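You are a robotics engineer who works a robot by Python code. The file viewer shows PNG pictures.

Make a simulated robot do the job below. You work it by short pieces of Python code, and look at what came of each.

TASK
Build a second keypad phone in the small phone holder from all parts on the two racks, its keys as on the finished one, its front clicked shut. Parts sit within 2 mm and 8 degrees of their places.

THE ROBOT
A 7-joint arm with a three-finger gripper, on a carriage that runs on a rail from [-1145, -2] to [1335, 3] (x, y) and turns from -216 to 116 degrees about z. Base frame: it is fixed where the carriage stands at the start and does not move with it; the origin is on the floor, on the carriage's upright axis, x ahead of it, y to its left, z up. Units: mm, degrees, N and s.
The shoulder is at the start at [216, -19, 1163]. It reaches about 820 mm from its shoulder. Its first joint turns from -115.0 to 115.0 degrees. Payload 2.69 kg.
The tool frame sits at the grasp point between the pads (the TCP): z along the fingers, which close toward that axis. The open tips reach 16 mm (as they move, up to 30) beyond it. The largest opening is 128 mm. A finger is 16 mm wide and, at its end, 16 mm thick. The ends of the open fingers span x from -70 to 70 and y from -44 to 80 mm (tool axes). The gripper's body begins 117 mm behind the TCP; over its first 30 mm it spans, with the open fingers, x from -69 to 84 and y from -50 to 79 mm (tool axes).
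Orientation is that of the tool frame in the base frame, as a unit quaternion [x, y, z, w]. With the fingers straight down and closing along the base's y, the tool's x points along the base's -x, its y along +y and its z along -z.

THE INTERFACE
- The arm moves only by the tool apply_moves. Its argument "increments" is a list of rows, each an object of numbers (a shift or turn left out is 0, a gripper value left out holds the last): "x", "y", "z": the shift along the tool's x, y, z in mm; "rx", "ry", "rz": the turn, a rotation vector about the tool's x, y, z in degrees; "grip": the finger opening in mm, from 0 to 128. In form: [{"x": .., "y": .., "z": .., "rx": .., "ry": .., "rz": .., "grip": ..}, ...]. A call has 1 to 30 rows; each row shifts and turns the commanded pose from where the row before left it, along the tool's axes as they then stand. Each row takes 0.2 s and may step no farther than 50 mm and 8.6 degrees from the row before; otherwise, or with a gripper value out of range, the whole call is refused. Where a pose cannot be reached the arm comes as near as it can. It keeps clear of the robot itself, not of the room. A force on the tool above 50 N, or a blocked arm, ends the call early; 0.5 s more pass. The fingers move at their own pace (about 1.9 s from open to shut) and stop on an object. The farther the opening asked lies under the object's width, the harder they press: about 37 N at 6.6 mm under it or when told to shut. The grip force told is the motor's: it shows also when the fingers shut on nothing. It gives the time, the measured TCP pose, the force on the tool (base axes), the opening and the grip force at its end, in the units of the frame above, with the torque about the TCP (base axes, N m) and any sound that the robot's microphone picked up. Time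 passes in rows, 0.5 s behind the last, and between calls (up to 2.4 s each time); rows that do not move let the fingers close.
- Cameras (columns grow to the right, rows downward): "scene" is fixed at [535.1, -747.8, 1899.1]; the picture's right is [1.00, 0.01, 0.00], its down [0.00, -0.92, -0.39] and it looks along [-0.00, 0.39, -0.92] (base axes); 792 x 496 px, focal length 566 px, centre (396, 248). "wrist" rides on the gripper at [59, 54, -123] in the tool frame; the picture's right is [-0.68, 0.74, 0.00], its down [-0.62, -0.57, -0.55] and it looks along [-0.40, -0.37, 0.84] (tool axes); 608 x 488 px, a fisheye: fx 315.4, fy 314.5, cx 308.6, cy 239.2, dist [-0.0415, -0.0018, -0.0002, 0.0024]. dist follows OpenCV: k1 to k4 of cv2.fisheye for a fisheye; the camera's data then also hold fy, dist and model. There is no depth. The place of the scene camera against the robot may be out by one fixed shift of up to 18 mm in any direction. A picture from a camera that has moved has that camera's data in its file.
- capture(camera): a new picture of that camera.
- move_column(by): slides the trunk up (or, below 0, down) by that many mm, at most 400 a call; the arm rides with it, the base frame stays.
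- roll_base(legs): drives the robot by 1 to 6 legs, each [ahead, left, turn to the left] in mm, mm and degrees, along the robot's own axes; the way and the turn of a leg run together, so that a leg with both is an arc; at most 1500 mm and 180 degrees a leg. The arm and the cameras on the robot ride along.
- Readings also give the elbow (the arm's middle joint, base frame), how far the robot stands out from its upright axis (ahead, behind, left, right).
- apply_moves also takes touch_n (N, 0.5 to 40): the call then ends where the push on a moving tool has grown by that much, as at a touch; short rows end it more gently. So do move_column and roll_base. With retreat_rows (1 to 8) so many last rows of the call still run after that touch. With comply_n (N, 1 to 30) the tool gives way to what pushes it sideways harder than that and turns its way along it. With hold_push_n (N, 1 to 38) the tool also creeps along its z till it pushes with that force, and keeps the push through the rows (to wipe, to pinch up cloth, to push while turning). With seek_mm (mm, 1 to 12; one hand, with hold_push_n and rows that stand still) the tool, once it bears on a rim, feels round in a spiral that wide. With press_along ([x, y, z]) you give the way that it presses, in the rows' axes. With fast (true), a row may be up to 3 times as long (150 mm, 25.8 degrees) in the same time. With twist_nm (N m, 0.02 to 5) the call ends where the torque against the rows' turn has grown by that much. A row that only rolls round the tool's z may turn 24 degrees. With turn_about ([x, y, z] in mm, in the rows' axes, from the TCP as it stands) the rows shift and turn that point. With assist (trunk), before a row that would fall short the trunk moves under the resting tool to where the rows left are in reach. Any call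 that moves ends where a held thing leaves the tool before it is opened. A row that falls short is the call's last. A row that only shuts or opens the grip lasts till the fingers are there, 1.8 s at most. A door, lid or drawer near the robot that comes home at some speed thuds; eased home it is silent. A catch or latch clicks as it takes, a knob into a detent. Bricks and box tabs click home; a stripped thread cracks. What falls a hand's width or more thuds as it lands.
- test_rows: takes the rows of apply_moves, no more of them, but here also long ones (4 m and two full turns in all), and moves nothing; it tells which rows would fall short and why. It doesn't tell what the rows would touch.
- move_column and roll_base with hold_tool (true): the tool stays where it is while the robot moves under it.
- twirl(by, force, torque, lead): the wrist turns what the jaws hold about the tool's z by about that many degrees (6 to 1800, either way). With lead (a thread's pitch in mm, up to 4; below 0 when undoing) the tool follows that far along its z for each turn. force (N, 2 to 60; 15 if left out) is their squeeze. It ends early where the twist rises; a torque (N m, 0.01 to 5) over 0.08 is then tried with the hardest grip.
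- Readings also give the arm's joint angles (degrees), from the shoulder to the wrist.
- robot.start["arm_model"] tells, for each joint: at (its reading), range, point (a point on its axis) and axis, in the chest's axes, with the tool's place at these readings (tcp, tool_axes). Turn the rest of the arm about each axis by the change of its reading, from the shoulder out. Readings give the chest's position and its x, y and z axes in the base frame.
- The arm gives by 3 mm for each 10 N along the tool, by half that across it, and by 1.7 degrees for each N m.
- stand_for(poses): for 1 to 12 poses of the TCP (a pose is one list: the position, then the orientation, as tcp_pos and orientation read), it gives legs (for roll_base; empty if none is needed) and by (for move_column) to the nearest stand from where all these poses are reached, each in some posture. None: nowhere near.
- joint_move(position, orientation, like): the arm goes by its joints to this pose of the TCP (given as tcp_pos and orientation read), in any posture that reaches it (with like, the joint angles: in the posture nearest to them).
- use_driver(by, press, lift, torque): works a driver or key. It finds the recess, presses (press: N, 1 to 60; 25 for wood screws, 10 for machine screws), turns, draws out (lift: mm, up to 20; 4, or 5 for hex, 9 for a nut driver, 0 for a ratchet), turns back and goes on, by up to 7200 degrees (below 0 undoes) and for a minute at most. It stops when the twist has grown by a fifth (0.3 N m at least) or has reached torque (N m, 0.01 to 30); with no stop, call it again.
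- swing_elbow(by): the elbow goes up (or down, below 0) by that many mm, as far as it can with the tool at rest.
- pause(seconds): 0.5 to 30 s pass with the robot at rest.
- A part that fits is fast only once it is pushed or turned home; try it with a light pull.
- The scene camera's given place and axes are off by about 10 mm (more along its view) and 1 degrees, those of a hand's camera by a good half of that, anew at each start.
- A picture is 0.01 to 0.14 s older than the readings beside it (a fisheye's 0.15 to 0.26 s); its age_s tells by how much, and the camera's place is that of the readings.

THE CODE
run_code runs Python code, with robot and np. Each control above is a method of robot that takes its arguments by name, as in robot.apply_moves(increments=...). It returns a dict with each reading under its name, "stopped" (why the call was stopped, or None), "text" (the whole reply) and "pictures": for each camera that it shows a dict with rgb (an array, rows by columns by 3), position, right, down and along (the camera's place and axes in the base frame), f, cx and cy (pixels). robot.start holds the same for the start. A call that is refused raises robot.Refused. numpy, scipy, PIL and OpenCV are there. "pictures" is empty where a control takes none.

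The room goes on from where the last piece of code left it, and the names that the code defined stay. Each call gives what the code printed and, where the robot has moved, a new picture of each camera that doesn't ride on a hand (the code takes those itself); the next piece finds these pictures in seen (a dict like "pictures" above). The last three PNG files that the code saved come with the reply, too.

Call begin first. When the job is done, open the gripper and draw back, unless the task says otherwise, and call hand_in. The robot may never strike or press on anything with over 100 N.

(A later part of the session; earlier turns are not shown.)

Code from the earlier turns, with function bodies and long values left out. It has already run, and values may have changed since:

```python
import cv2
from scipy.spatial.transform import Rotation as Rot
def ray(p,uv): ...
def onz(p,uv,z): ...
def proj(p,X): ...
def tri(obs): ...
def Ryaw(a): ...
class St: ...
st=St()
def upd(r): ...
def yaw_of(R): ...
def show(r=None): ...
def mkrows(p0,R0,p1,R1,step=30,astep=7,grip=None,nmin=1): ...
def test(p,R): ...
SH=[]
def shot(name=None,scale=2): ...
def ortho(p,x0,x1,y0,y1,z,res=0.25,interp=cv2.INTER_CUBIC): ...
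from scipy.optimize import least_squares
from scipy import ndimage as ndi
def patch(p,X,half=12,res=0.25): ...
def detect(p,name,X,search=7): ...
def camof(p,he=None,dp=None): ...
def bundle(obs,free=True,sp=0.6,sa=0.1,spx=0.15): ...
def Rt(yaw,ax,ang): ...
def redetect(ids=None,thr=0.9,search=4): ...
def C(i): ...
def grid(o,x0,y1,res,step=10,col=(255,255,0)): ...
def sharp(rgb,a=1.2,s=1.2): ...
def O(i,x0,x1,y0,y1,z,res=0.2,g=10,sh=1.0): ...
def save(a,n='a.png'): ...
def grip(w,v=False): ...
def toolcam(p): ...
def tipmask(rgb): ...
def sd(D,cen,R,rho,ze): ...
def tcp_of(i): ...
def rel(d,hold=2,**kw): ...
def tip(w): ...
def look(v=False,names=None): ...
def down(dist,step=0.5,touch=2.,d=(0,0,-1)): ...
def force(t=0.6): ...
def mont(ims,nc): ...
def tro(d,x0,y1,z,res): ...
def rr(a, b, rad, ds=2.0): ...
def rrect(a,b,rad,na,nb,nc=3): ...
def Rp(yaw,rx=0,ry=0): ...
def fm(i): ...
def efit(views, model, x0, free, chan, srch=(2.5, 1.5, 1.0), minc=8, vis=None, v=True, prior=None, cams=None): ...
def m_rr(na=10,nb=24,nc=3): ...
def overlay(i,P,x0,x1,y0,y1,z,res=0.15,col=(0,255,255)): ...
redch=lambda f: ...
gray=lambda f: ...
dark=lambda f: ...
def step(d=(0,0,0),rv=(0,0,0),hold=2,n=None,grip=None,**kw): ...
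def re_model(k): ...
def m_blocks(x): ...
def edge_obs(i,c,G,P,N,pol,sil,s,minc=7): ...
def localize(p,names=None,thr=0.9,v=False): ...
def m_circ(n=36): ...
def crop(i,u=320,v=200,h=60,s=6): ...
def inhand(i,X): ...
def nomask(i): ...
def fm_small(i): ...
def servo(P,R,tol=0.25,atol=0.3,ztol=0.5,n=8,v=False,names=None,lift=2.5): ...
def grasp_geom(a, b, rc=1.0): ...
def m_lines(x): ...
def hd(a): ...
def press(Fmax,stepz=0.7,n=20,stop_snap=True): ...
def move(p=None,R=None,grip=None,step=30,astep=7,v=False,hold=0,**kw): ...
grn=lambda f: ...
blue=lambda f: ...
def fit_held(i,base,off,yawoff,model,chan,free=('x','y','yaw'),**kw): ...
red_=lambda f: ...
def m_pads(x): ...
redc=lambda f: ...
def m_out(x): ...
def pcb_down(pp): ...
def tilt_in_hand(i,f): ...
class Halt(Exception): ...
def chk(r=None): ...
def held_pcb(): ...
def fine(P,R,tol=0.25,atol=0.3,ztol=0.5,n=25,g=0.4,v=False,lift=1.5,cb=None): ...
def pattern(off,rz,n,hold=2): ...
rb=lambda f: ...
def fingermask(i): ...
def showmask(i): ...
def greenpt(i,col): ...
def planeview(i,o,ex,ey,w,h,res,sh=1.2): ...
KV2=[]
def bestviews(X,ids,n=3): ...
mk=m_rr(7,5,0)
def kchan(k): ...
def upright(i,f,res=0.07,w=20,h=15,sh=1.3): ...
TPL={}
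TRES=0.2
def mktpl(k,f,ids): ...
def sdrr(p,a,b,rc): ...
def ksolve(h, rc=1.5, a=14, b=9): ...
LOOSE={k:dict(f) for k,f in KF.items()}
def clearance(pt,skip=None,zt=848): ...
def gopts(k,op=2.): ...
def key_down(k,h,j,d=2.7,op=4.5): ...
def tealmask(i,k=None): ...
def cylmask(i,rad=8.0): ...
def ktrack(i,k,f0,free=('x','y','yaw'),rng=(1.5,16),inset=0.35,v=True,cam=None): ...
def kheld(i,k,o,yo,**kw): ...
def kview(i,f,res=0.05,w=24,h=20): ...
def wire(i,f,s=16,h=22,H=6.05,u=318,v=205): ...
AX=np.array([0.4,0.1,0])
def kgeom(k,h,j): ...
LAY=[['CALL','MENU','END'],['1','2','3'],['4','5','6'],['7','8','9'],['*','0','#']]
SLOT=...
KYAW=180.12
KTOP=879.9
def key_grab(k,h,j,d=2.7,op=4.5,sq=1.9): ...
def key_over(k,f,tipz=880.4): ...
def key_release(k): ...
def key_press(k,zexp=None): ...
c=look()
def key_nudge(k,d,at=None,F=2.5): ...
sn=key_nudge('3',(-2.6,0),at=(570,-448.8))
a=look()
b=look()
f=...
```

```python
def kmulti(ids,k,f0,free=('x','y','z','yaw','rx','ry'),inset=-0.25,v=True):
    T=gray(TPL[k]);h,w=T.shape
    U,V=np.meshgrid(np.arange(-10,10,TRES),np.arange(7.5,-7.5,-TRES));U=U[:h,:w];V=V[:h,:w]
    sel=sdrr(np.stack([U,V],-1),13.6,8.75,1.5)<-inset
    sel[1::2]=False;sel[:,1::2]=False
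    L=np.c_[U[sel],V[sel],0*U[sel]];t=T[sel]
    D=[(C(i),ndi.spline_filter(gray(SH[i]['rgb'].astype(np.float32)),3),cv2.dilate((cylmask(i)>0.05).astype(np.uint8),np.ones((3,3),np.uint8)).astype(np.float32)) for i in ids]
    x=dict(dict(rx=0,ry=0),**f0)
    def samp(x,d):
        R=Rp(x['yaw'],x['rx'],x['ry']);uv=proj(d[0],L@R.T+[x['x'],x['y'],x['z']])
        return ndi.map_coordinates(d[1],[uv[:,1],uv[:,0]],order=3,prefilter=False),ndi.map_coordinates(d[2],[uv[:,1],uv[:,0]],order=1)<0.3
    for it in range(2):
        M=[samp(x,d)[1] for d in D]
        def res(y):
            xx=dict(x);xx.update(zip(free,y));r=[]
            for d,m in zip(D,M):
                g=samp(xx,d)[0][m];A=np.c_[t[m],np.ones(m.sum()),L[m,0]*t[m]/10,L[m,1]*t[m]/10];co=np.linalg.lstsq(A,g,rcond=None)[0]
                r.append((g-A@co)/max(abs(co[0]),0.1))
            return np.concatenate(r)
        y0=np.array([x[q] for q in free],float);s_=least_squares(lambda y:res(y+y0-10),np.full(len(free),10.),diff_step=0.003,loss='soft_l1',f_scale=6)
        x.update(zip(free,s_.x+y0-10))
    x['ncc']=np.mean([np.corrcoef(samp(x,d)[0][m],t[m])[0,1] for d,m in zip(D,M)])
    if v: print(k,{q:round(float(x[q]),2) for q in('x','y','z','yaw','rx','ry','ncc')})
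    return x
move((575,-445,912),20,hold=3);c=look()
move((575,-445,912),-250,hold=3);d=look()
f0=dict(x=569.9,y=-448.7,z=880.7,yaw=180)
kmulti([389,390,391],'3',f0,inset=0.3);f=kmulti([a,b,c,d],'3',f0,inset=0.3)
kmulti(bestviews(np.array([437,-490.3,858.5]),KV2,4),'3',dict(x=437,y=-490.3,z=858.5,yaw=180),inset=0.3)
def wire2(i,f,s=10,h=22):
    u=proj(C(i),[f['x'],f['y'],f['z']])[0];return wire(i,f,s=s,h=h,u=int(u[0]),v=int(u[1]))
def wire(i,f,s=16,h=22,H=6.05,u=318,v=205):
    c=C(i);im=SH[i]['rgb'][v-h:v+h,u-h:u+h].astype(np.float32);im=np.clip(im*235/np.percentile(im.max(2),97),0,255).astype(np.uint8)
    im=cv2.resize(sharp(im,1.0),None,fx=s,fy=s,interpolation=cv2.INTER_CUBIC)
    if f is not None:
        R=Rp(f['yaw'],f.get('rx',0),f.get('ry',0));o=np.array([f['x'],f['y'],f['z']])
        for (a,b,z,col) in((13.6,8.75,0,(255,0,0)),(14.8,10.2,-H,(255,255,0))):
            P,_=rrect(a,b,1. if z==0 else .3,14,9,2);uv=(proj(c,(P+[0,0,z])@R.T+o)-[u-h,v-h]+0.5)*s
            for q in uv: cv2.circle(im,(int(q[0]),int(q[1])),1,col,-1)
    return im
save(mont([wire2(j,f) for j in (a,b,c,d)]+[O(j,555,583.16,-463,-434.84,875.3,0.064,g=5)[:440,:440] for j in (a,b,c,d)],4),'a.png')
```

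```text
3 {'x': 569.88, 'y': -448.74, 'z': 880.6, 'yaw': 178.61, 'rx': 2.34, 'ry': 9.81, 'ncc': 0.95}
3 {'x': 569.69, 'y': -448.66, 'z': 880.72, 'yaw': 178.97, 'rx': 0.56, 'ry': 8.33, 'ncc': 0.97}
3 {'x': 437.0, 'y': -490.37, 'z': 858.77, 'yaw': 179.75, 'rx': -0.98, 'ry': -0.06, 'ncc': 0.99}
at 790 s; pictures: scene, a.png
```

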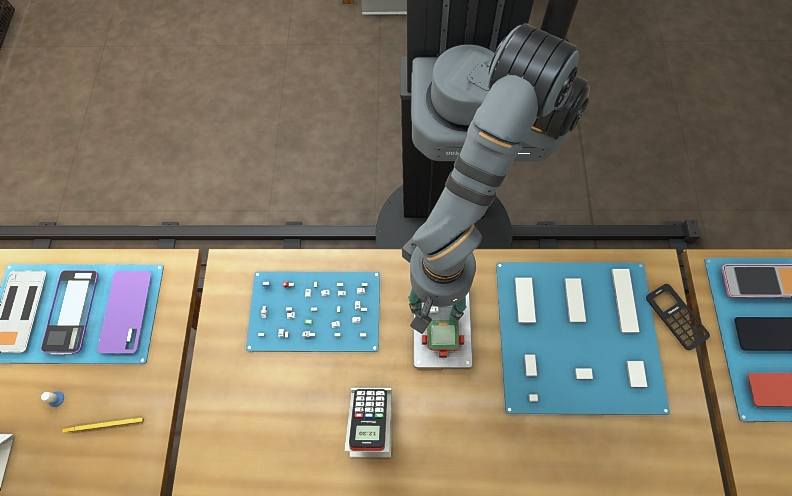

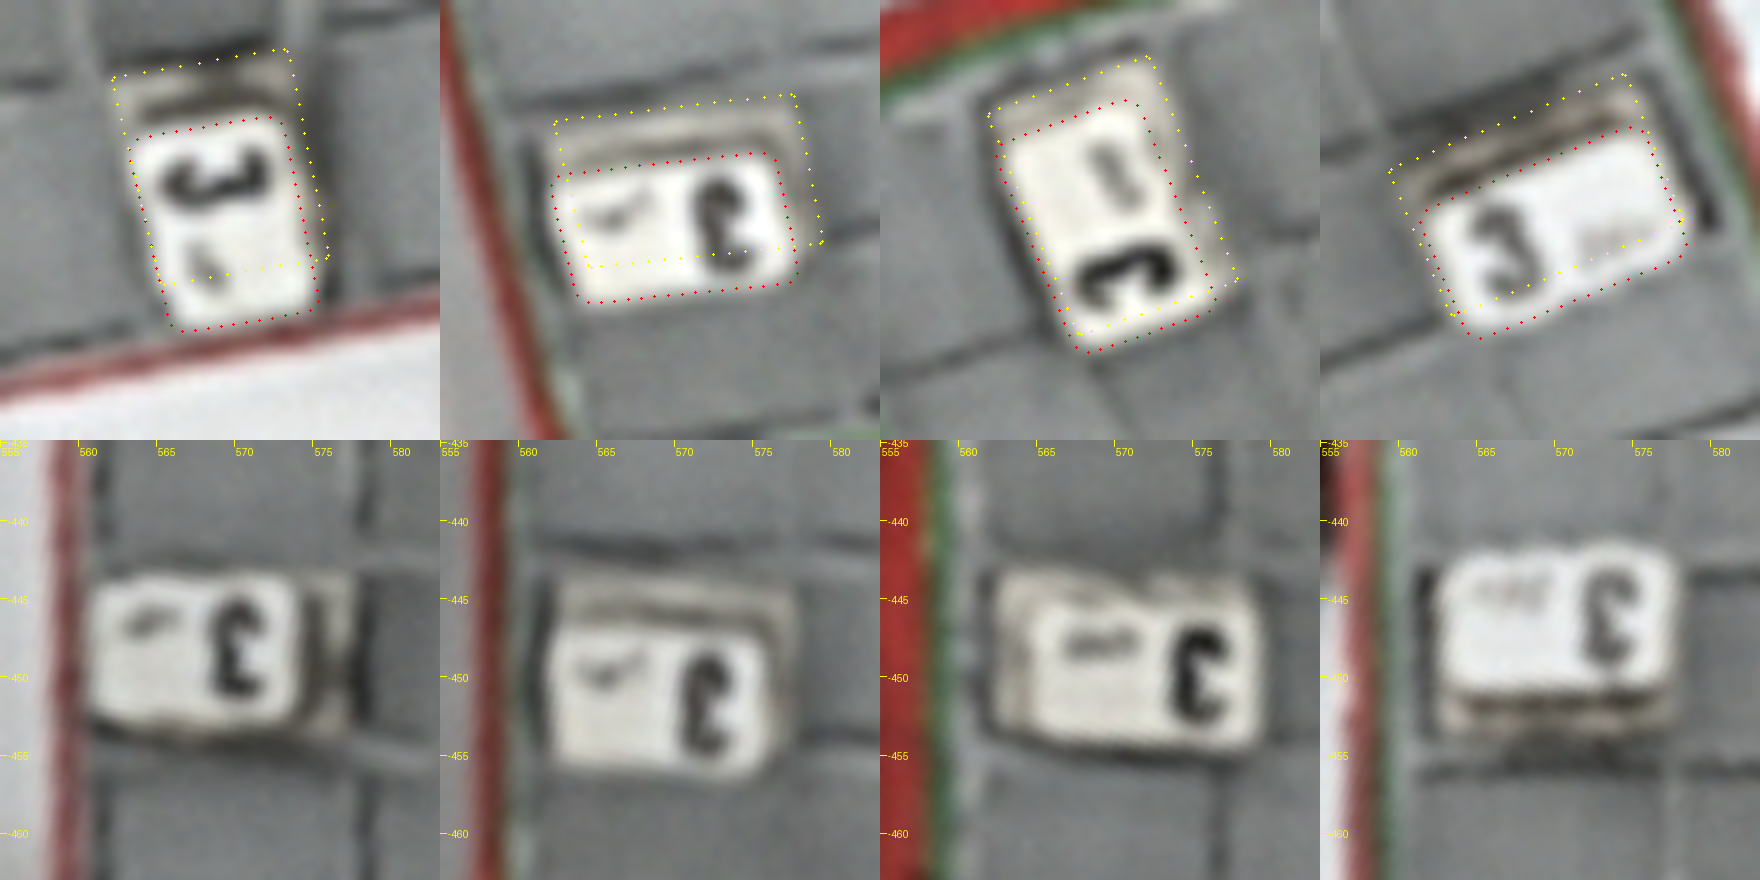

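```python
def key_down(k,h,j,d=2.7,op=4.5,zc=852.5):
    f=LOOSE[k];cw,psi,w=kgeom(k,h,j);wo=w+op
    zg=f['z']-d-0.4+tip(w);zs=max(f['z'],zc)+tip(wo)+1.5
    far=np.hypot(*(st.p[:2]-cw))>5 or abs((yaw_of(st.R)-psi+180)%360-180)>10
    zsafe=max(zs+6,916 if max(st.p[0],cw[0])>520 else 894)
    if far:
        if st.p[2]<zsafe-2: move((st.p[0],st.p[1],zsafe))
        move((cw[0],cw[1],max(zsafe,st.p[2] if st.p[0]>520 else 0)),psi,grip=wo,hold=1);chk()
    if abs(st.w-wo)>1: grip(wo)
    servo((cw[0],cw[1],zs),psi,tol=0.6,ztol=0.8,atol=0.6,n=3)
    r=down(st.vp[2]-zg-0.6,step=0.7,touch=2.5)
    if r['stopped']: show();look();print('touch at',st.vp[2]-tip(st.w));raise Halt('touch')
    i=fine((cw[0],cw[1],zg),psi,tol=0.6,ztol=0.3,atol=0.7,n=20,lift=1.2)
    return i,w
def key_grab(k,h,j,d=2.7,op=4.5,sq=1.9,zc=852.5,lift=9):
    i0,w=key_down(k,h,j,d,op,zc)
    f0=ktrack(i0,k,LOOSE[k],rng=(1,4),v=False)
    st.gcmd=w-sq;grip(st.gcmd);force(0.6);i1=look()
    f1=ktrack(i1,k,f0,v=False)
    step((0,0,lift),n=4);chk();i2=look();print('w',st.w,'ff',st.r['finger_force'],'closed',f1['o'],'%.1f'%f1['yo']);f2=kheld(i2,k,f1['o'],f1['yo'],rng=(1,8))
    st.kims=[wire(i0,f0,s=8),wire(i1,f1,s=8),wire(i2,f2,s=8)]
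    if st.r['finger_force']<1.5 or f2['ncc']<0.6: raise Halt('grip?')
    return f2
LOOSE['3']=dict(x=569.9,y=-448.7,z=880.3,yaw=179.5)
f=key_grab('3',0,2)
move((st.p[0],st.p[1],918));move((497,-480,915),step=20);chk()
move((497,-480,880),step=10,hold=1);chk()
TBL=846.2
def droptest(f,rel,h=3.3):
    o,yo=f['o'],f['yo']
    servo((497,-480,TBL+h+o[2]),-150,tol=1.5,ztol=0.5,atol=2,n=4)
    force(0.5);i=look();f=kheld(i,'3',o,yo,rng=(0.5,4),v=False);w0=st.w
    grip(st.gcmd+rel);force(0.8);w1=st.w;j=look();g=ktrack(j,'3',dict(f,z=TBL),rng=(1.5,8),v=False)
    print('DROP rel',rel,'cmd %.1f'%st.gcmd,'w',w0,w1,'ff',st.r['finger_force'],'h %.1f'%(f['z']-TBL),'drift',np.array([g['x']-f['x'],g['y']-f['y']]),'dyaw %.1f'%(g['yaw']-f['yaw']),'ncc %.2f'%g['ncc'])
    grip(19);force(0.5);j=look();g=ktrack(j,'3',dict(f,z=TBL),rng=(1.5,8),v=False)
    print('     final',np.array([g['x']-f['x'],g['y']-f['y']]),'dyaw %.1f'%(g['yaw']-f['yaw']),'ncc %.2f'%g['ncc'])
    LOOSE['3']=dict(x=g['x'],y=g['y'],z=TBL,yaw=g['yaw']%360)
droptest(f,5.8)
for rel,sq in ((3.1,1.9),(3.1,2.5),(5.8,1.9)):
    f=key_grab('3',0,2,sq=sq,zc=846,lift=5);droptest(f,rel)
```

```text
servo 1 e [-0.08 -0.23 -0.48] rv [-0.06  0.04 -0.05]
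fine 2 True [-0.32, -0.2, 0.14, -0.01]
t 801.4 p [ 569.7 -448.2  906.6] yaw -150.6 z [0.002, 0.001, -1.0] w 12.2 ff 4.2 F [-1.3, -0.1, 1.9] q [-47.5, 79.4, 25.4, 113.3, -12.5, 48.0, 15.7] stop stopped in row 2: the held thing left the tool; the commanded pose is now the measured one
   > joints allow a turn about the tool's z of: [160.0, -190.0]
   > stopped in row 2: the held thing left the tool; the commanded pose is now the measured one
Traceback (most recent call last):
  File "code83", line 26, in <module>
    f=key_grab('3',0,2)
  File "code83", line 21, in key_grab
    step((0,0,lift),n=4);chk();i2=look();print('w',st.w,'ff',st.r['finger_force'],'closed',f1['o'],'%.1f'%f1['yo']);f2=kheld(i2,k,f1['o'],f1['yo'],rng=(1,8))
                         ~~~^^
  File "code57", line 5, in chk
    if r['stopped']: show(r);raise Halt(r['stopped'])
                             ^^^^^^^^^^^^^^^^^^^^^^^^
Halt: stopped in row 2: the held thing left the tool; the commanded pose is now the measured one
at 801 s; pictures: scene
```

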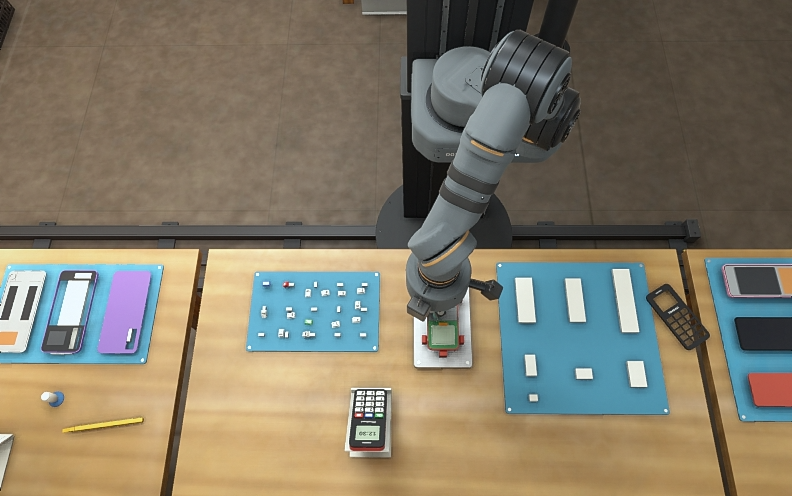

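```python
print(st.r['text'])
i=look();print(st.vp,force())
_apply=robot.apply_moves
def upd(r):
    st.r=r; st.p=np.array(r['tcp_pos'],float); st.R=Rot.from_quat(r['orientation']).as_matrix(); st.w=r['width']
    st.f=np.array(r['contact_force']); st.q=np.array(r['joint angles'])
    for l in r['text'].split('\n'):
        if l.startswith('heard'): print('   ***',l,'t',r['time']);st.heard=getattr(st,'heard',0)+1
    return r
grip(18);step((0,0,9),n=3);grip(60);force(0.5);a=look()
move((575,-445,912),-60,hold=3);b=look()
move((575,-445,912),-250,hold=3);c=look()
f=kmulti([a,b,c],'3',dict(x=569.2,y=-448.7,z=880.2,yaw=180),inset=0.3)
save(mont([wire(i,None,s=10)]+[wire2(j,f) for j in (a,b,c)]+[O(j,555,583.16,-463,-434.84,875.3,0.064,g=5)[:440,:440] for j in (i,a,b,c)],4),'a.png')
```

```text
time: 801.4
tcp_pos: [569.7, -448.2, 906.6]
orientation: [0.967, 0.254, 0.001, 0.0]
contact_force: [-1.3, -0.1, 1.9]
ft_torque: [-0.01, 0.01, -0.02]
width: 12.2
finger_force: 4.2
joint angles: [-47.5, 79.4, 25.4, 113.3, -12.5, 48.0, 15.7]
elbow: [662.6, -295.2, 1337.1]
joints allow a turn about the tool's z of: [160.0, -190.0]
trunk travel left (down, up): [-711.0, 279.0]
robot x, y, heading: [627.1, -0.0, -90.4]
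stands out: [520.0, 219.0, 914.0, 1988.0]
chest position: [632.4, 1.1, 1094.4]
chest axes: [[-0.0062, -1.0, 0.0001], [1.0, -0.0062, 0.0001], [-0.0001, 0.0001, 1.0]]
stopped in row 2: the held thing left the tool; the commanded pose is now the measured one
[ 568.72 -448.54  906.38] [-1.56 -0.39  1.71]
3 {'x': 569.25, 'y': -448.43, 'z': 880.49, 'yaw': 181.0, 'rx': 2.51, 'ry': 5.49, 'ncc': 0.96}
at 815 s; pictures: scene, a.png
```

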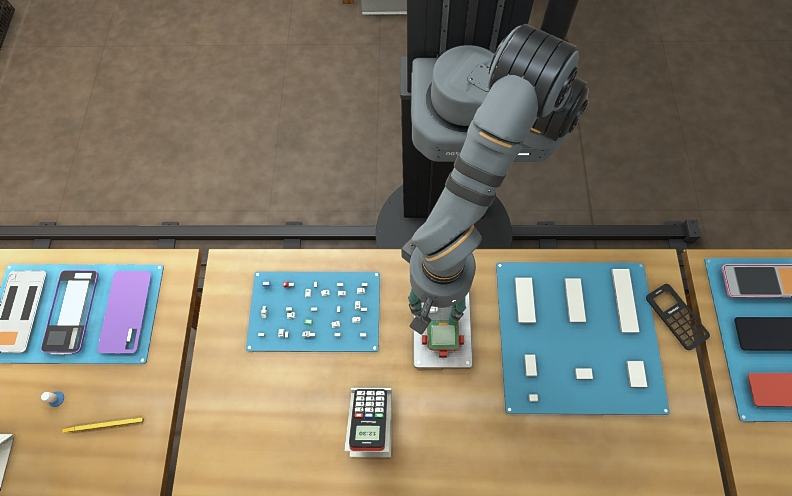

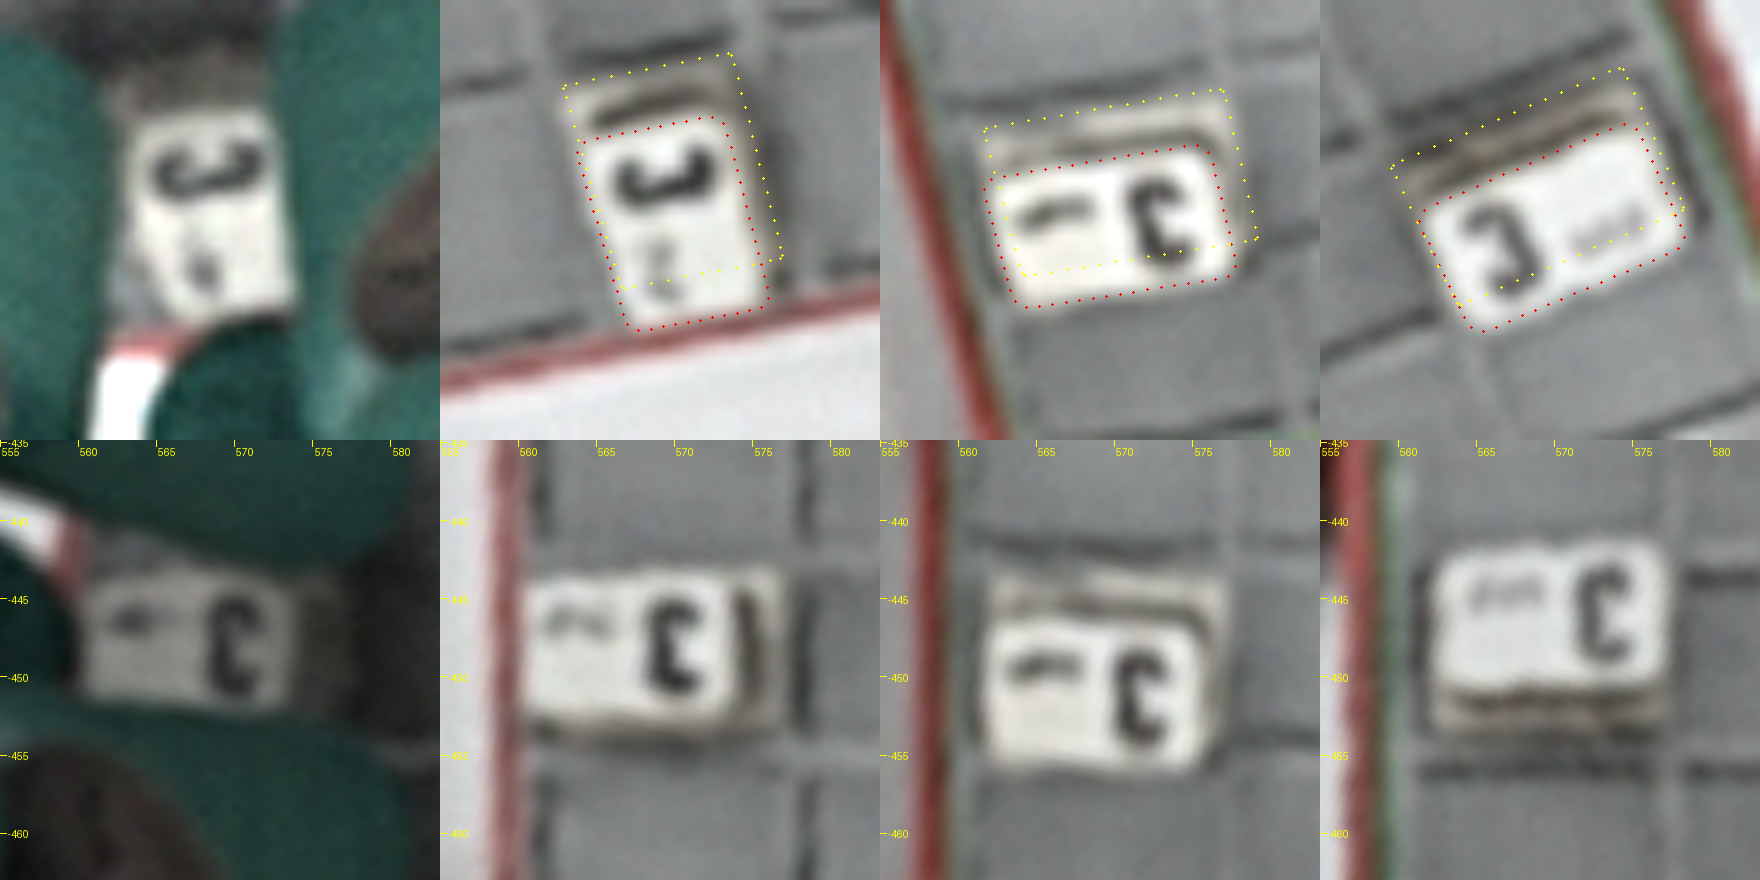

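```python
LOOSE['3']=dict(x=569.2,y=-448.5,z=880.3,yaw=180.3)
i0,w=key_down('3',0,2,d=3.0)
f0=ktrack(i0,'3',LOOSE['3'],rng=(1,4))
st.gcmd=w-2.6;grip(st.gcmd,v=True);print(force(0.6));i1=look();f1=ktrack(i1,'3',f0)
r=step((0,0,4),n=6);show();i2=look();f2=kheld(i2,'3',f1['o'],f1['yo'],rng=(1,8));print(st.vp,force())
save(np.hstack([wire(i0,f0,s=10),wire(i1,f1,s=10),wire(i2,f2,s=10)]),'a.png')
```

```text
servo 1 e [ 0.22 -0.31 -0.31] rv [ 0.07 -0.08 -0.26]
fine 1 True [0.27, -0.34, 0.0, -0.25]
3 413 xyz [ 569.36 -448.37  880.3 ] yaw 179.8 ncc 0.879 n 649 hand [ 1.24  0.76 25.19] yo -30.7
t 823.3 p [ 567.9 -448.7  905.1] yaw -149.5 z [0.001, -0.002, -1.0] w 12.3 ff 6.0 F [-0.5, 0.3, -1.1] q [-47.1, 79.1, 25.7, 113.9, -12.1, 46.9, 14.9] stop None
   > mean force: [-0.22, 0.18, -0.04]
   > joints allow a turn about the tool's z of: [160.0, -190.0]
[ 0.33  0.15 -0.43]
3 414 xyz [ 569.2  -448.39  880.3 ] yaw 181.5 ncc 0.812 n 497 hand [ 1.1   0.69 25.16] yo -29.1
t 825.6 p [ 569.2 -450.1  910.5] yaw -149.5 z [0.001, -0.002, -1.0] w 12.3 ff 6.3 F [0.1, 0.2, 0.2] q [-47.0, 78.7, 25.2, 113.7, -12.4, 47.9, 14.9] stop None
   > mean force: [-0.08, 0.05, -0.16]
   > joints allow a turn about the tool's z of: [160.0, -190.0]
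3 415 xyz [ 570.1  -449.16  884.51] yaw -179.0 ncc 0.827 n 503 hand [ 1.1   0.63 25.16] yo -29.6
[ 568.82 -449.12  909.67] [-0.34  0.05 -0.22]
at 826 s; pictures: scene, a.png
```

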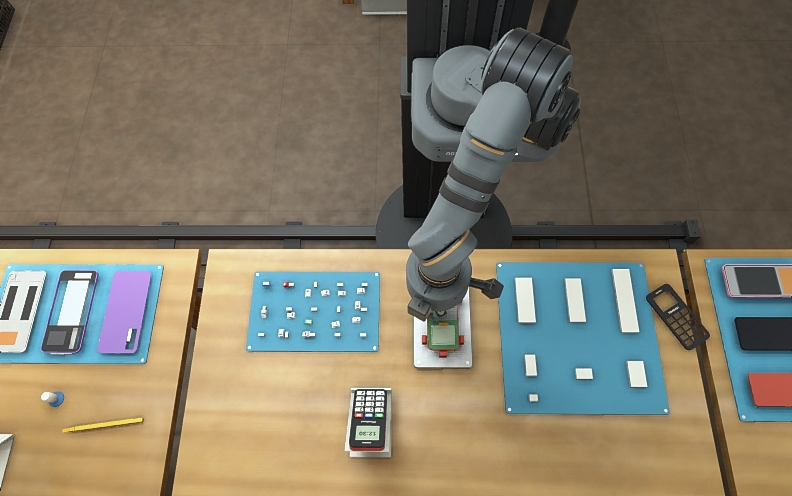

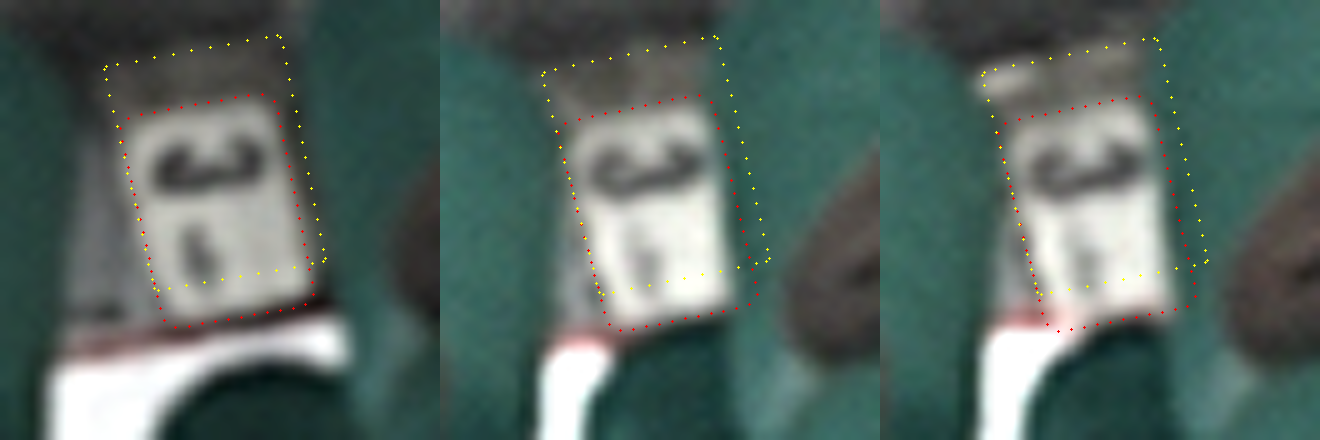

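```python
move((st.p[0],st.p[1],918));chk();move((497,-480,915),step=20);chk()
move((497,-480,880),step=10,hold=1);chk()
TBL=846.2
def droptest(f,rel,h=3.3):
    o,yo=f['o'],f['yo']
    servo((497,-480,TBL+h+o[2]),-150,tol=1.5,ztol=0.5,atol=2,n=4)
    force(0.5);i=look();f=kheld(i,'3',o,yo,rng=(0.5,4),v=False);w0=st.w
    grip(st.gcmd+rel);force(0.8);w1=st.w;j=look();g=ktrack(j,'3',dict(f,z=TBL),rng=(1.5,8),v=False)
    print('DROP rel',rel,'cmd %.1f'%st.gcmd,'w',w0,w1,'ff',st.r['finger_force'],'h %.1f'%(f['z']-TBL),'drift',np.array([g['x']-f['x'],g['y']-f['y']]),'dyaw %.1f'%(g['yaw']-f['yaw']),'ncc %.2f'%g['ncc'])
    grip(19);force(0.5);j=look();g=ktrack(j,'3',dict(f,z=TBL),rng=(1.5,8),v=False)
    print('     final',np.array([g['x']-f['x'],g['y']-f['y']]),'dyaw %.1f'%(g['yaw']-f['yaw']),'ncc %.2f'%g['ncc'])
    LOOSE['3']=dict(x=g['x'],y=g['y'],z=TBL,yaw=g['yaw']%360)
droptest(f2,3.1,h=1.5)
for rel,sq in ((5.8,2.2),(3.1,2.2),(3.1,2.6),(5.8,2.2),(3.1,2.2)):
    f=key_grab('3',0,2,sq=sq,zc=846,lift=5);droptest(f,rel)
```

```text
servo 2 e [-0.69 -0.62 -0.18] rv [ 0.04  0.04 -0.52]
DROP rel 3.1 cmd 10.1 w 12.3 13.5 ff 0.1 h 1.8 drift [ 0.2  -0.16] dyaw 2.0 ncc 0.87
     final [ 0.13 -0.15] dyaw 1.8 ncc 0.94
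servo 2 e [-0.05  0.42  1.31] rv [0.07 0.03 0.28]
fine 1 True [-0.14, 0.49, 0.15, 0.28]
w 12.3 ff 4.4 closed [ 1.03  0.23 25.33] -30.2
3 428 xyz [ 499.2  -479.83  850.26] yaw -177.3 ncc 0.839 n 516 hand [ 1.06  0.29 25.33] yo -30.0
servo 2 e [ 0.31  0.58 -0.29] rv [ 0.05  0.05 -0.75]
DROP rel 5.8 cmd 10.5 w 12.3 16.8 ff 0.1 h 3.5 drift [0.99 0.02] dyaw -1.3 ncc 0.89
     final [ 0.98 -0.02] dyaw -1.4 ncc 0.90
servo 1 e [-0.39  0.14  0.4 ] rv [ 0.12  0.05 -0.19]
fine 1 True [-0.26, -0.44, -0.06, -0.21]
w 12.4 ff 6.1 closed [ 0.82  0.31 25.42] -29.8
3 440 xyz [ 499.92 -480.52  849.81] yaw -181.1 ncc 0.900 n 508 hand [ 0.86  0.29 25.42] yo -29.9
servo 3 e [ 0.06  0.14 -0.64] rv [ 0.03  0.04 -0.37]
DROP rel 3.1 cmd 10.5 w 12.4 13.3 ff 0.2 h 2.9 drift [1.27 0.43] dyaw 1.1 ncc 0.86
     final [1.21 0.33] dyaw 1.6 ncc 0.93
servo 2 e [ 0.34 -0.67 -0.04] rv [-0.04  0.06  0.24]
fine 4 True [-0.39, 0.3, -0.13, 0.2]
w 11.8 ff 6.5 closed [ 0.92  0.25 25.3 ] -30.2
3 457 xyz [ 499.26 -478.91  851.44] yaw -178.3 ncc 0.884 n 484 hand [ 0.93  0.29 25.3 ] yo -30.2
servo 1 e [0.31 0.48 0.27] rv [ 0.07  0.08 -0.2 ]
DROP rel 3.1 cmd 10.1 w 11.8 13.3 ff 0.0 h 3.3 drift [1.89 0.11] dyaw -2.3 ncc 0.86
     final [1.83 0.09] dyaw -1.1 ncc 0.91
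servo 1 e [0.35 0.21 0.09] rv [-0.01  0.05  0.05]
fine 2 True [0.09, 0.04, 0.28, 0.04]
w 12.4 ff 5.6 closed [ 0.95  0.4  25.27] -29.8
3 469 xyz [ 500.1  -479.81  850.18] yaw -180.7 ncc 0.890 n 507 hand [ 0.97  0.39 25.27] yo -29.9
servo 2 e [-0.19  0.02 -0.05] rv [0.12 0.05 0.79]
DROP rel 5.8 cmd 10.5 w 12.4 16.9 ff 0.1 h 3.6 drift [1.71 0.46] dyaw 2.9 ncc 0.90
     final [1.73 0.45] dyaw 3.3 ncc 0.92
servo 1 e [ 0.29  0.44 -0.02] rv [0.07 0.04 0.4 ]
fine 2 True [0.39, 0.34, 0.26, 0.4]
w 12.1 ff 3.9 closed [ 1.06  0.48 25.33] -30.2
3 482 xyz [ 500.2  -479.86  850.43] yaw -177.0 ncc 0.839 n 492 hand [ 1.07  0.45 25.33] yo -29.8
servo 1 e [-0.36  0.07  0.15] rv [0.05 0.03 0.31]
DROP rel 3.1 cmd 10.5 w 12.1 13.2 ff 0.1 h 3.0 drift [ 0.39 -0.07] dyaw -0.4 ncc 0.87
     final [ 0.3  -0.07] dyaw -0.3 ncc 0.93
at 902 s; pictures: scene
```

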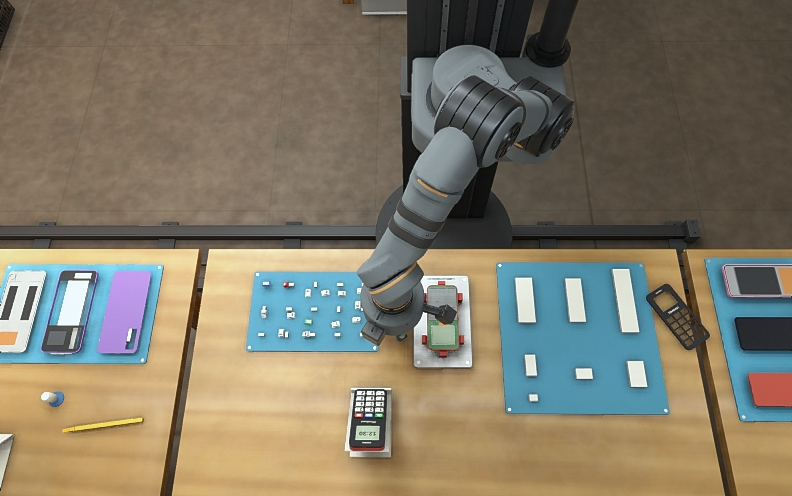

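```python
f=LOOSE['3']
step((0,0,6),n=2);grip(8)
P=np.array([f['x'],f['y'],0])-st.R@AX
for rep in range(2):
    servo((P[0],P[1],TBL+tip(8)+2),yaw_of(st.R),tol=0.8,ztol=0.8,atol=3,n=3)
    r=down(5,step=0.25,touch=2);i=look();print('w',st.w,'touch tipz-TBL %.2f'%(st.vp[2]-tip(st.w)-TBL),force())
    step((0,0,-1.2));i=look();print('   %.2f'%(st.vp[2]-tip(st.w)-TBL),force());step((0,0,4))
grip(19);force(0.5);j=look();g=ktrack(j,'3',LOOSE['3'],rng=(1.5,8));LOOSE['3']=dict(x=g['x'],y=g['y'],z=TBL,yaw=g['yaw']%360)
for d in (1.6,1.1,0.7):
    try:
        f=key_grab('3',0,2,d=d,sq=2.2,zc=846,lift=2.5)
        print('d actual',tip(st.w)-0.4-f['o'][2])
        force(2);i=look();f2=kheld(i,'3',f['o'],f['yo'],rng=(1,8));print(st.w,st.r['finger_force'])
        save(np.hstack(st.kims+[wire(i,f2,s=8)]),'k%d.png'%(d*10))
        droptest(f,3.1,h=1.0)
    except Halt as e:
        print('HALT',e);break
```

```text
servo 1 e [ 0.01 -0.56  0.04] rv [ 0.1   0.01 -0.07]
w 8.9 touch tipz-TBL -1.07 [-0.05 -0.31  0.33]
   -1.12 [ 0.46 -0.26  2.64]
servo 0 e [ 0.05 -0.63 -0.29] rv [ 0.07  0.04 -0.04]
w 8.9 touch tipz-TBL -1.04 [ 0.07 -0.02  0.55]
   -1.10 [0.14 0.26 2.83]
3 495 xyz [ 499.24 -479.63  846.2 ] yaw 179.1 ncc 0.923 n 650 hand [ 0.39  0.36 29.7 ] yo -30.6
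servo 2 e [-0.3  -0.12  0.41] rv [ 0.04  0.01 -0.11]
fine 14 True [0.01, -0.02, 0.03, -0.11]
w 12.7 ff 6.3 closed [ 0.88  0.42 26.33] -30.3
3 515 xyz [ 499.18 -478.78  848.54] yaw -180.8 ncc 0.870 n 523 hand [ 0.86  0.43 26.33] yo -30.1
d actual 1.859747414575363
3 516 xyz [ 498.98 -478.82  848.49] yaw -180.8 ncc 0.870 n 524 hand [ 0.87  0.41 26.33] yo -30.1
12.7 5.7
servo 1 e [ 0.33 -0.01 -0.18] rv [0.04 0.07 0.8 ]
DROP rel 3.1 cmd 10.5 w 12.7 13.5 ff 0.0 h 1.4 drift [ 0.21 -0.03] dyaw 1.0 ncc 0.92
     final [0.14 0.01] dyaw 0.7 ncc 0.95
servo 2 e [-0.34 -0.3  -0.29] rv [0.06 0.01 0.32]
fine 2 True [0.42, -0.22, -0.15, 0.33]
w 12.4 ff 4.3 closed [ 0.98  0.46 26.33] -29.8
3 529 xyz [ 497.56 -479.76  848.94] yaw -180.5 ncc 0.881 n 505 hand [ 0.98  0.44 26.33] yo -29.7
d actual 1.8202694356444908
3 530 xyz [ 497.68 -479.71  848.89] yaw -180.3 ncc 0.883 n 506 hand [ 0.97  0.45 26.33] yo -29.6
12.4 4.5
servo 2 e [-0.74 -0.22  0.39] rv [0.05 0.07 0.78]
DROP rel 3.1 cmd 10.5 w 12.4 13.6 ff 0.0 h 0.1 drift [-0.04 -0.  ] dyaw 0.4 ncc 0.92
     final [-0.09 -0.01] dyaw 0.6 ncc 0.95
servo 1 e [ 0.33  0.17 -0.4 ] rv [ 0.11  0.05 -0.05]
fine 1 True [-0.11, 0.22, 0.18, -0.03]
w 10.1 ff 0.1 closed [ 0.96  0.56 27.27] -31.5
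3 542 xyz [ 500.08 -480.28  848.46] yaw -180.5 ncc 0.828 n 380 hand [ 2.05  1.3  27.27] yo -30.5
HALT grip?
at 966 s; pictures: scene, k16.png, k11.png
```

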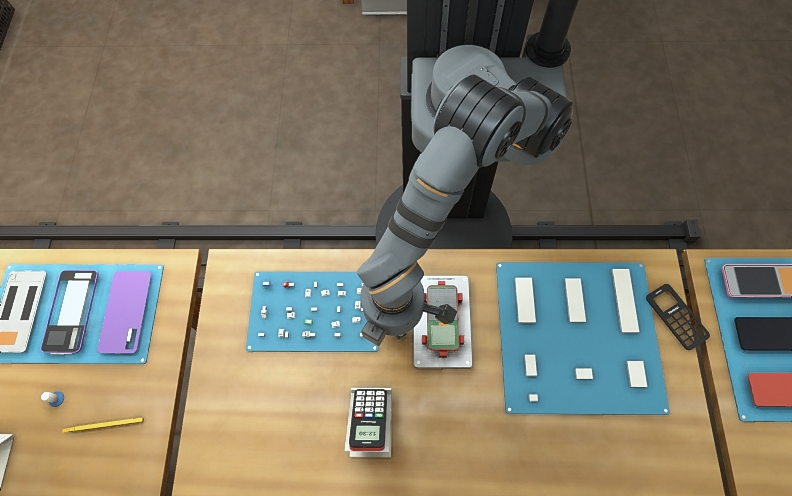

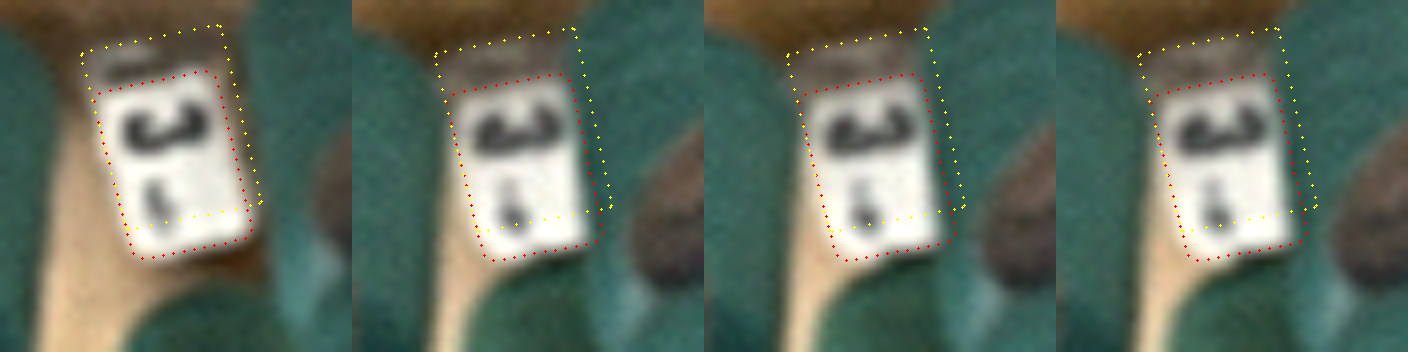

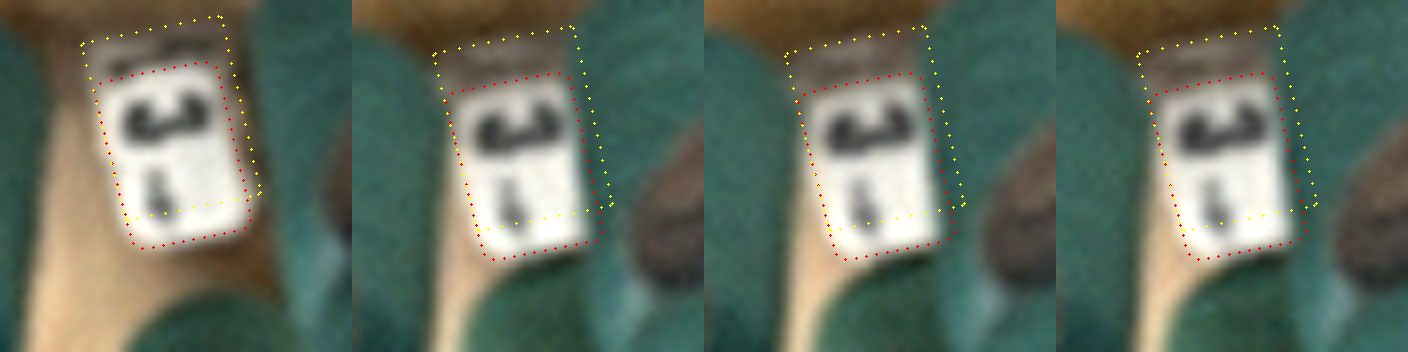

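```python
grip(60);ids=[]
for yaw in (-150,-60,-250): move((497,-480,885),yaw,hold=3);ids.append(look())
f=kmulti(ids,'3',dict(x=499.2,y=-479.8,z=846.2,yaw=179.5),inset=0.3)
g=efit(ids,mk,dict(f,a=13.6,b=8.75,r=1.5,rx=0,ry=0),['x','y','z','yaw'],gray,srch=(1.,0.8,0.6),minc=5,vis=lambda d:np.abs(d)>0.12)
for k in ('1','#','8'):
    x=LOOSE[k];kmulti(bestviews(np.array([x['x'],x['y'],x['z']]),KV2,4),k,dict(x=x['x'],y=x['y'],z=x['z'],yaw=x['yaw']),inset=0.3)
def key_down(k,h,j,oz=26.4,op=4.5,zc=852.5):
    f=LOOSE[k];cw,psi,w=kgeom(k,h,j);wo=w+op
    zg=f['z']+oz;zs=max(f['z'],zc)+tip(wo)+1.2
    far=np.hypot(*(st.p[:2]-cw))>5 or abs((yaw_of(st.R)-psi+180)%360-180)>10
    zsafe=max(zs+6,916 if max(st.p[0],cw[0])>520 else 894)
    if far:
        if st.p[2]<zsafe-2: move((st.p[0],st.p[1],zsafe))
        move((cw[0],cw[1],max(zsafe,st.p[2] if st.p[0]>520 else 0)),psi,grip=wo,hold=1);chk()
    if abs(st.w-wo)>1: grip(wo)
    servo((cw[0],cw[1],zs),psi,tol=0.6,ztol=0.8,atol=0.6,n=3)
    r=down(st.vp[2]-zg-0.6,step=0.7,touch=2.5)
    if r['stopped']: show();look();print('touch at',st.vp[2]-tip(st.w));raise Halt('touch')
    i=fine((cw[0],cw[1],zg),psi,tol=0.6,ztol=0.17,atol=1.,n=40,lift=1.2)
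    return i,w
def key_grab(k,h,j,oz=26.4,op=4.5,sq=2.2,zc=852.5,lift=9):
    i0,w=key_down(k,h,j,oz,op,zc)
    f0=ktrack(i0,k,LOOSE[k],rng=(1,4),v=False)
    st.gcmd=w-sq;grip(st.gcmd);force(0.6);i1=look()
    f1=ktrack(i1,k,f0,v=False)
    st.kims=[wire(i0,f0,s=8),wire(i1,f1,s=8)]
    print('w',st.w,'ff',st.r['finger_force'],'closed',f1['o'],'%.1f'%f1['yo'])
    if st.r['finger_force']<2: raise Halt('no grip')
    step((0,0,lift),n=int(lift/1.5));chk();i2=look();f2=kheld(i2,k,f1['o'],f1['yo'],rng=(1,8))
    st.kims.append(wire(i2,f2,s=8))
    if st.r['finger_force']<1.5 or f2['ncc']<0.6 or np.linalg.norm(f2['o']-f1['o'])>0.4: raise Halt('grip?')
    return f2
def finebox(P,R,xy=0.17,zlo=-0.2,zhi=0.3,atol=0.7,n=70,g=0.35):
    if np.isscalar(R): R=Ryaw(R)
    P=np.array(P,float)
    for k in range(n):
        i=look();e=P-st.vp;rv=Rot.from_matrix(R@st.vR.T).as_rotvec(degrees=True)
        relax=1+max(0,k-25)/40
        ok=max(abs(e[0]),abs(e[1]))<xy*relax and zlo*relax<-e[2]<zhi*relax and abs(rv[2])<atol
        if ok or k==n-1: break
        if np.hypot(rv[0],rv[1])<0.35: rv[:2]=0
        if abs(rv[2])<atol*0.7: rv[2]=0
        d=e*g+np.sign(e)*np.maximum(np.abs(e)-1,0)*(1-g)
        R1=Rot.from_rotvec(rv*0.6,degrees=True).as_matrix()@st.R
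        if k%2==1: rows=mkrows(np.zeros(3),st.R,d+[0,0,1.5],R1,30,7)+[{}]+mkrows(np.zeros(3),R1,[0,0,-1.5],R1,30,7,nmin=2)+[{}]*2
        else: rows=mkrows(np.zeros(3),st.R,d,R1,30,7)+[{}]*2
        upd(robot.apply_moves(increments=rows));chk()
    st.ok=ok;print('finebox',k,ok,(-e).round(2),'%.2f'%rv[2])
    return i
def key_over(k,f,ztop=881.85,aim=(0,0)):
    o,yo=f['o'],f['yo'];psi=KYAW-yo
    def tgt(): return SLOT[k]+[aim[0],aim[1],ztop]-Ryaw(psi)@o
    T=tgt()
    move((st.p[0],st.p[1],T[2]+9),step=8);chk()
    move(T+[0,0,9],psi,step=15,astep=5,hold=1);chk()
    i=servo(T+[0,0,3],psi,tol=0.7,ztol=1,atol=0.8,n=3)
    f=kheld(i,k,o,yo,rng=(0.5,4));st.kims.append(wire(i,f,s=8))
    if np.linalg.norm(f['o']-o)>0.5 or abs(f['yo']-yo)>4: raise Halt('key moved in the hand')
    o=(o+f['o'])/2;yo=(yo+f['yo'])/2;psi=KYAW-yo;T=tgt()
    i=finebox(T,psi)
    if not st.ok: raise Halt('not centred')
    f=kheld(i,k,o,yo,rng=(0.5,4));st.kims.append(wire(i,f,s=8));print('err',np.array([f['x'],f['y']])-SLOT[k][:2],'%.1f'%((f['yaw']-KYAW+180)%360-180))
    if np.linalg.norm(f['o']-o)>0.35: raise Halt('key moved in the hand')
    return f
def key_release(k):
    grip(st.gcmd+3.3);force(0.5);grip(st.gcmd+7);step((0,0,6),n=3);chk();grip(26);force(0.5);i=look()
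    f=ktrack(i,k,dict(x=SLOT[k][0],y=SLOT[k][1],z=KTOP,yaw=KYAW),rng=(1.5,8));e=np.array([f['x'],f['y']])-SLOT[k][:2];print('landed err',e,'%.1f'%((f['yaw']-KYAW+180)%360-180))
    st.kims.append(wire2(i,f,s=8))
    LOOSE.pop(k,None)
    return i,f
LOOSE['3']=dict(x=f['x'],y=f['y'],z=g['z'],yaw=f['yaw']%360)
```

```text
3 {'x': 499.05, 'y': -479.85, 'z': 846.69, 'yaw': 178.58, 'rx': 3.83, 'ry': 4.2, 'ncc': 0.96}
{'rx': 0.0, 'ry': 0.0, 'x': 499.06, 'y': -479.84, 'z': 846.51, 'yaw': 178.74, 'ncc': 0.96, 'a': 13.6, 'b': 8.75, 'r': 1.5, '_n': 43.0, '_mad': 0.08}
1 {'x': 383.87, 'y': -468.99, 'z': 850.62, 'yaw': 191.83, 'rx': 1.33, 'ry': 0.15, 'ncc': 0.98}
# {'x': 360.39, 'y': -406.08, 'z': 850.87, 'yaw': 190.63, 'rx': 7.31, 'ry': 1.1, 'ncc': 0.97}
8 {'x': 297.01, 'y': -451.73, 'z': 850.57, 'yaw': 190.32, 'rx': 3.17, 'ry': 1.89, 'ncc': 0.99}
at 977 s; pictures: scene
```

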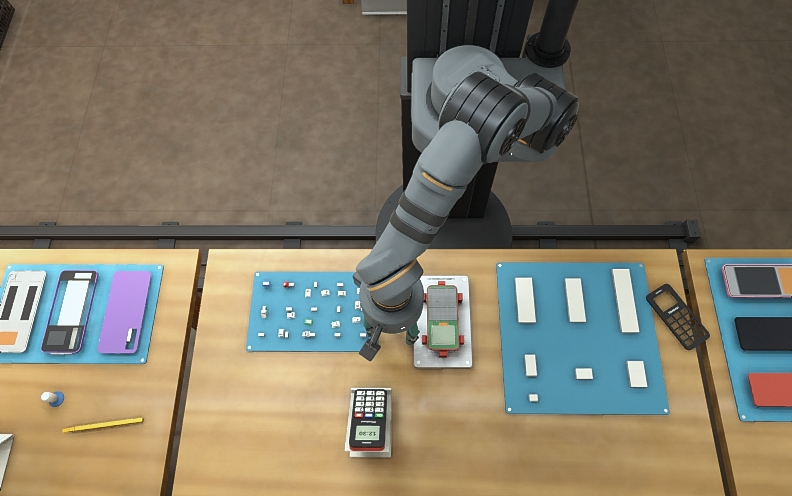

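```python
f=key_grab('3',0,2,oz=26.25,zc=846)
f=key_over('3',f,ztop=881.7,aim=(-0.1,0))
i,f=key_release('3')
save(mont(st.kims,3),'a.png')
sn=key_press('3')
```

```text
servo 2 e [-0.09  0.42  0.43] rv [-0.16  0.1   0.22]
fine 1 True [-0.27, 0.32, -0.08, 0.22]
w 12.3 ff 5.6 closed [ 1.08  0.47 25.45] -30.4
3 552 xyz [ 500.06 -480.34  855.73] yaw -181.9 ncc 0.866 n 507 hand [ 1.07  0.46 25.45] yo -30.3
servo 1 e [0.14 0.08 0.25] rv [-0.11 -0.11  0.07]
3 554 xyz [ 568.57 -448.94  884.45] yaw -179.0 ncc 0.864 n 501 hand [ 0.97  0.54 25.45] yo -29.3
finebox 64 True [ 0.28 -0.3  -0.25] -0.43
3 619 xyz [ 569.11 -449.06  881.45] yaw -180.1 ncc 0.870 n 489 hand [ 1.09  0.55 25.45] yo -30.4
err [ 0.21 -0.25] -0.2
3 620 xyz [ 569.19 -448.94  879.9 ] yaw 180.2 ncc 0.934 n 650 hand [ 0.51 -0.25 33.5 ] yo -30.2
landed err [ 0.3  -0.13] 0.0
servo 2 e [-0.14 -0.71  0.95] rv [-0.12 -0.11  0.  ]
press: snap False tipz 878.42 True
  press 0 [ 0.07 -0.02  0.23] 905.9 [] 
  press 1 [ 0.08 -0.41  2.32] 905.6 [] 
  press 2 [-0.17 -0.05  5.35] 905.5 [] 
  press 3 [-0.1  -0.16  5.04] 905.5 [] 
  press 4 [ 2.23 -2.09  7.94] 905.5 [] 
   then False tipz 878.31
at 1072 s; pictures: scene, a.png
```

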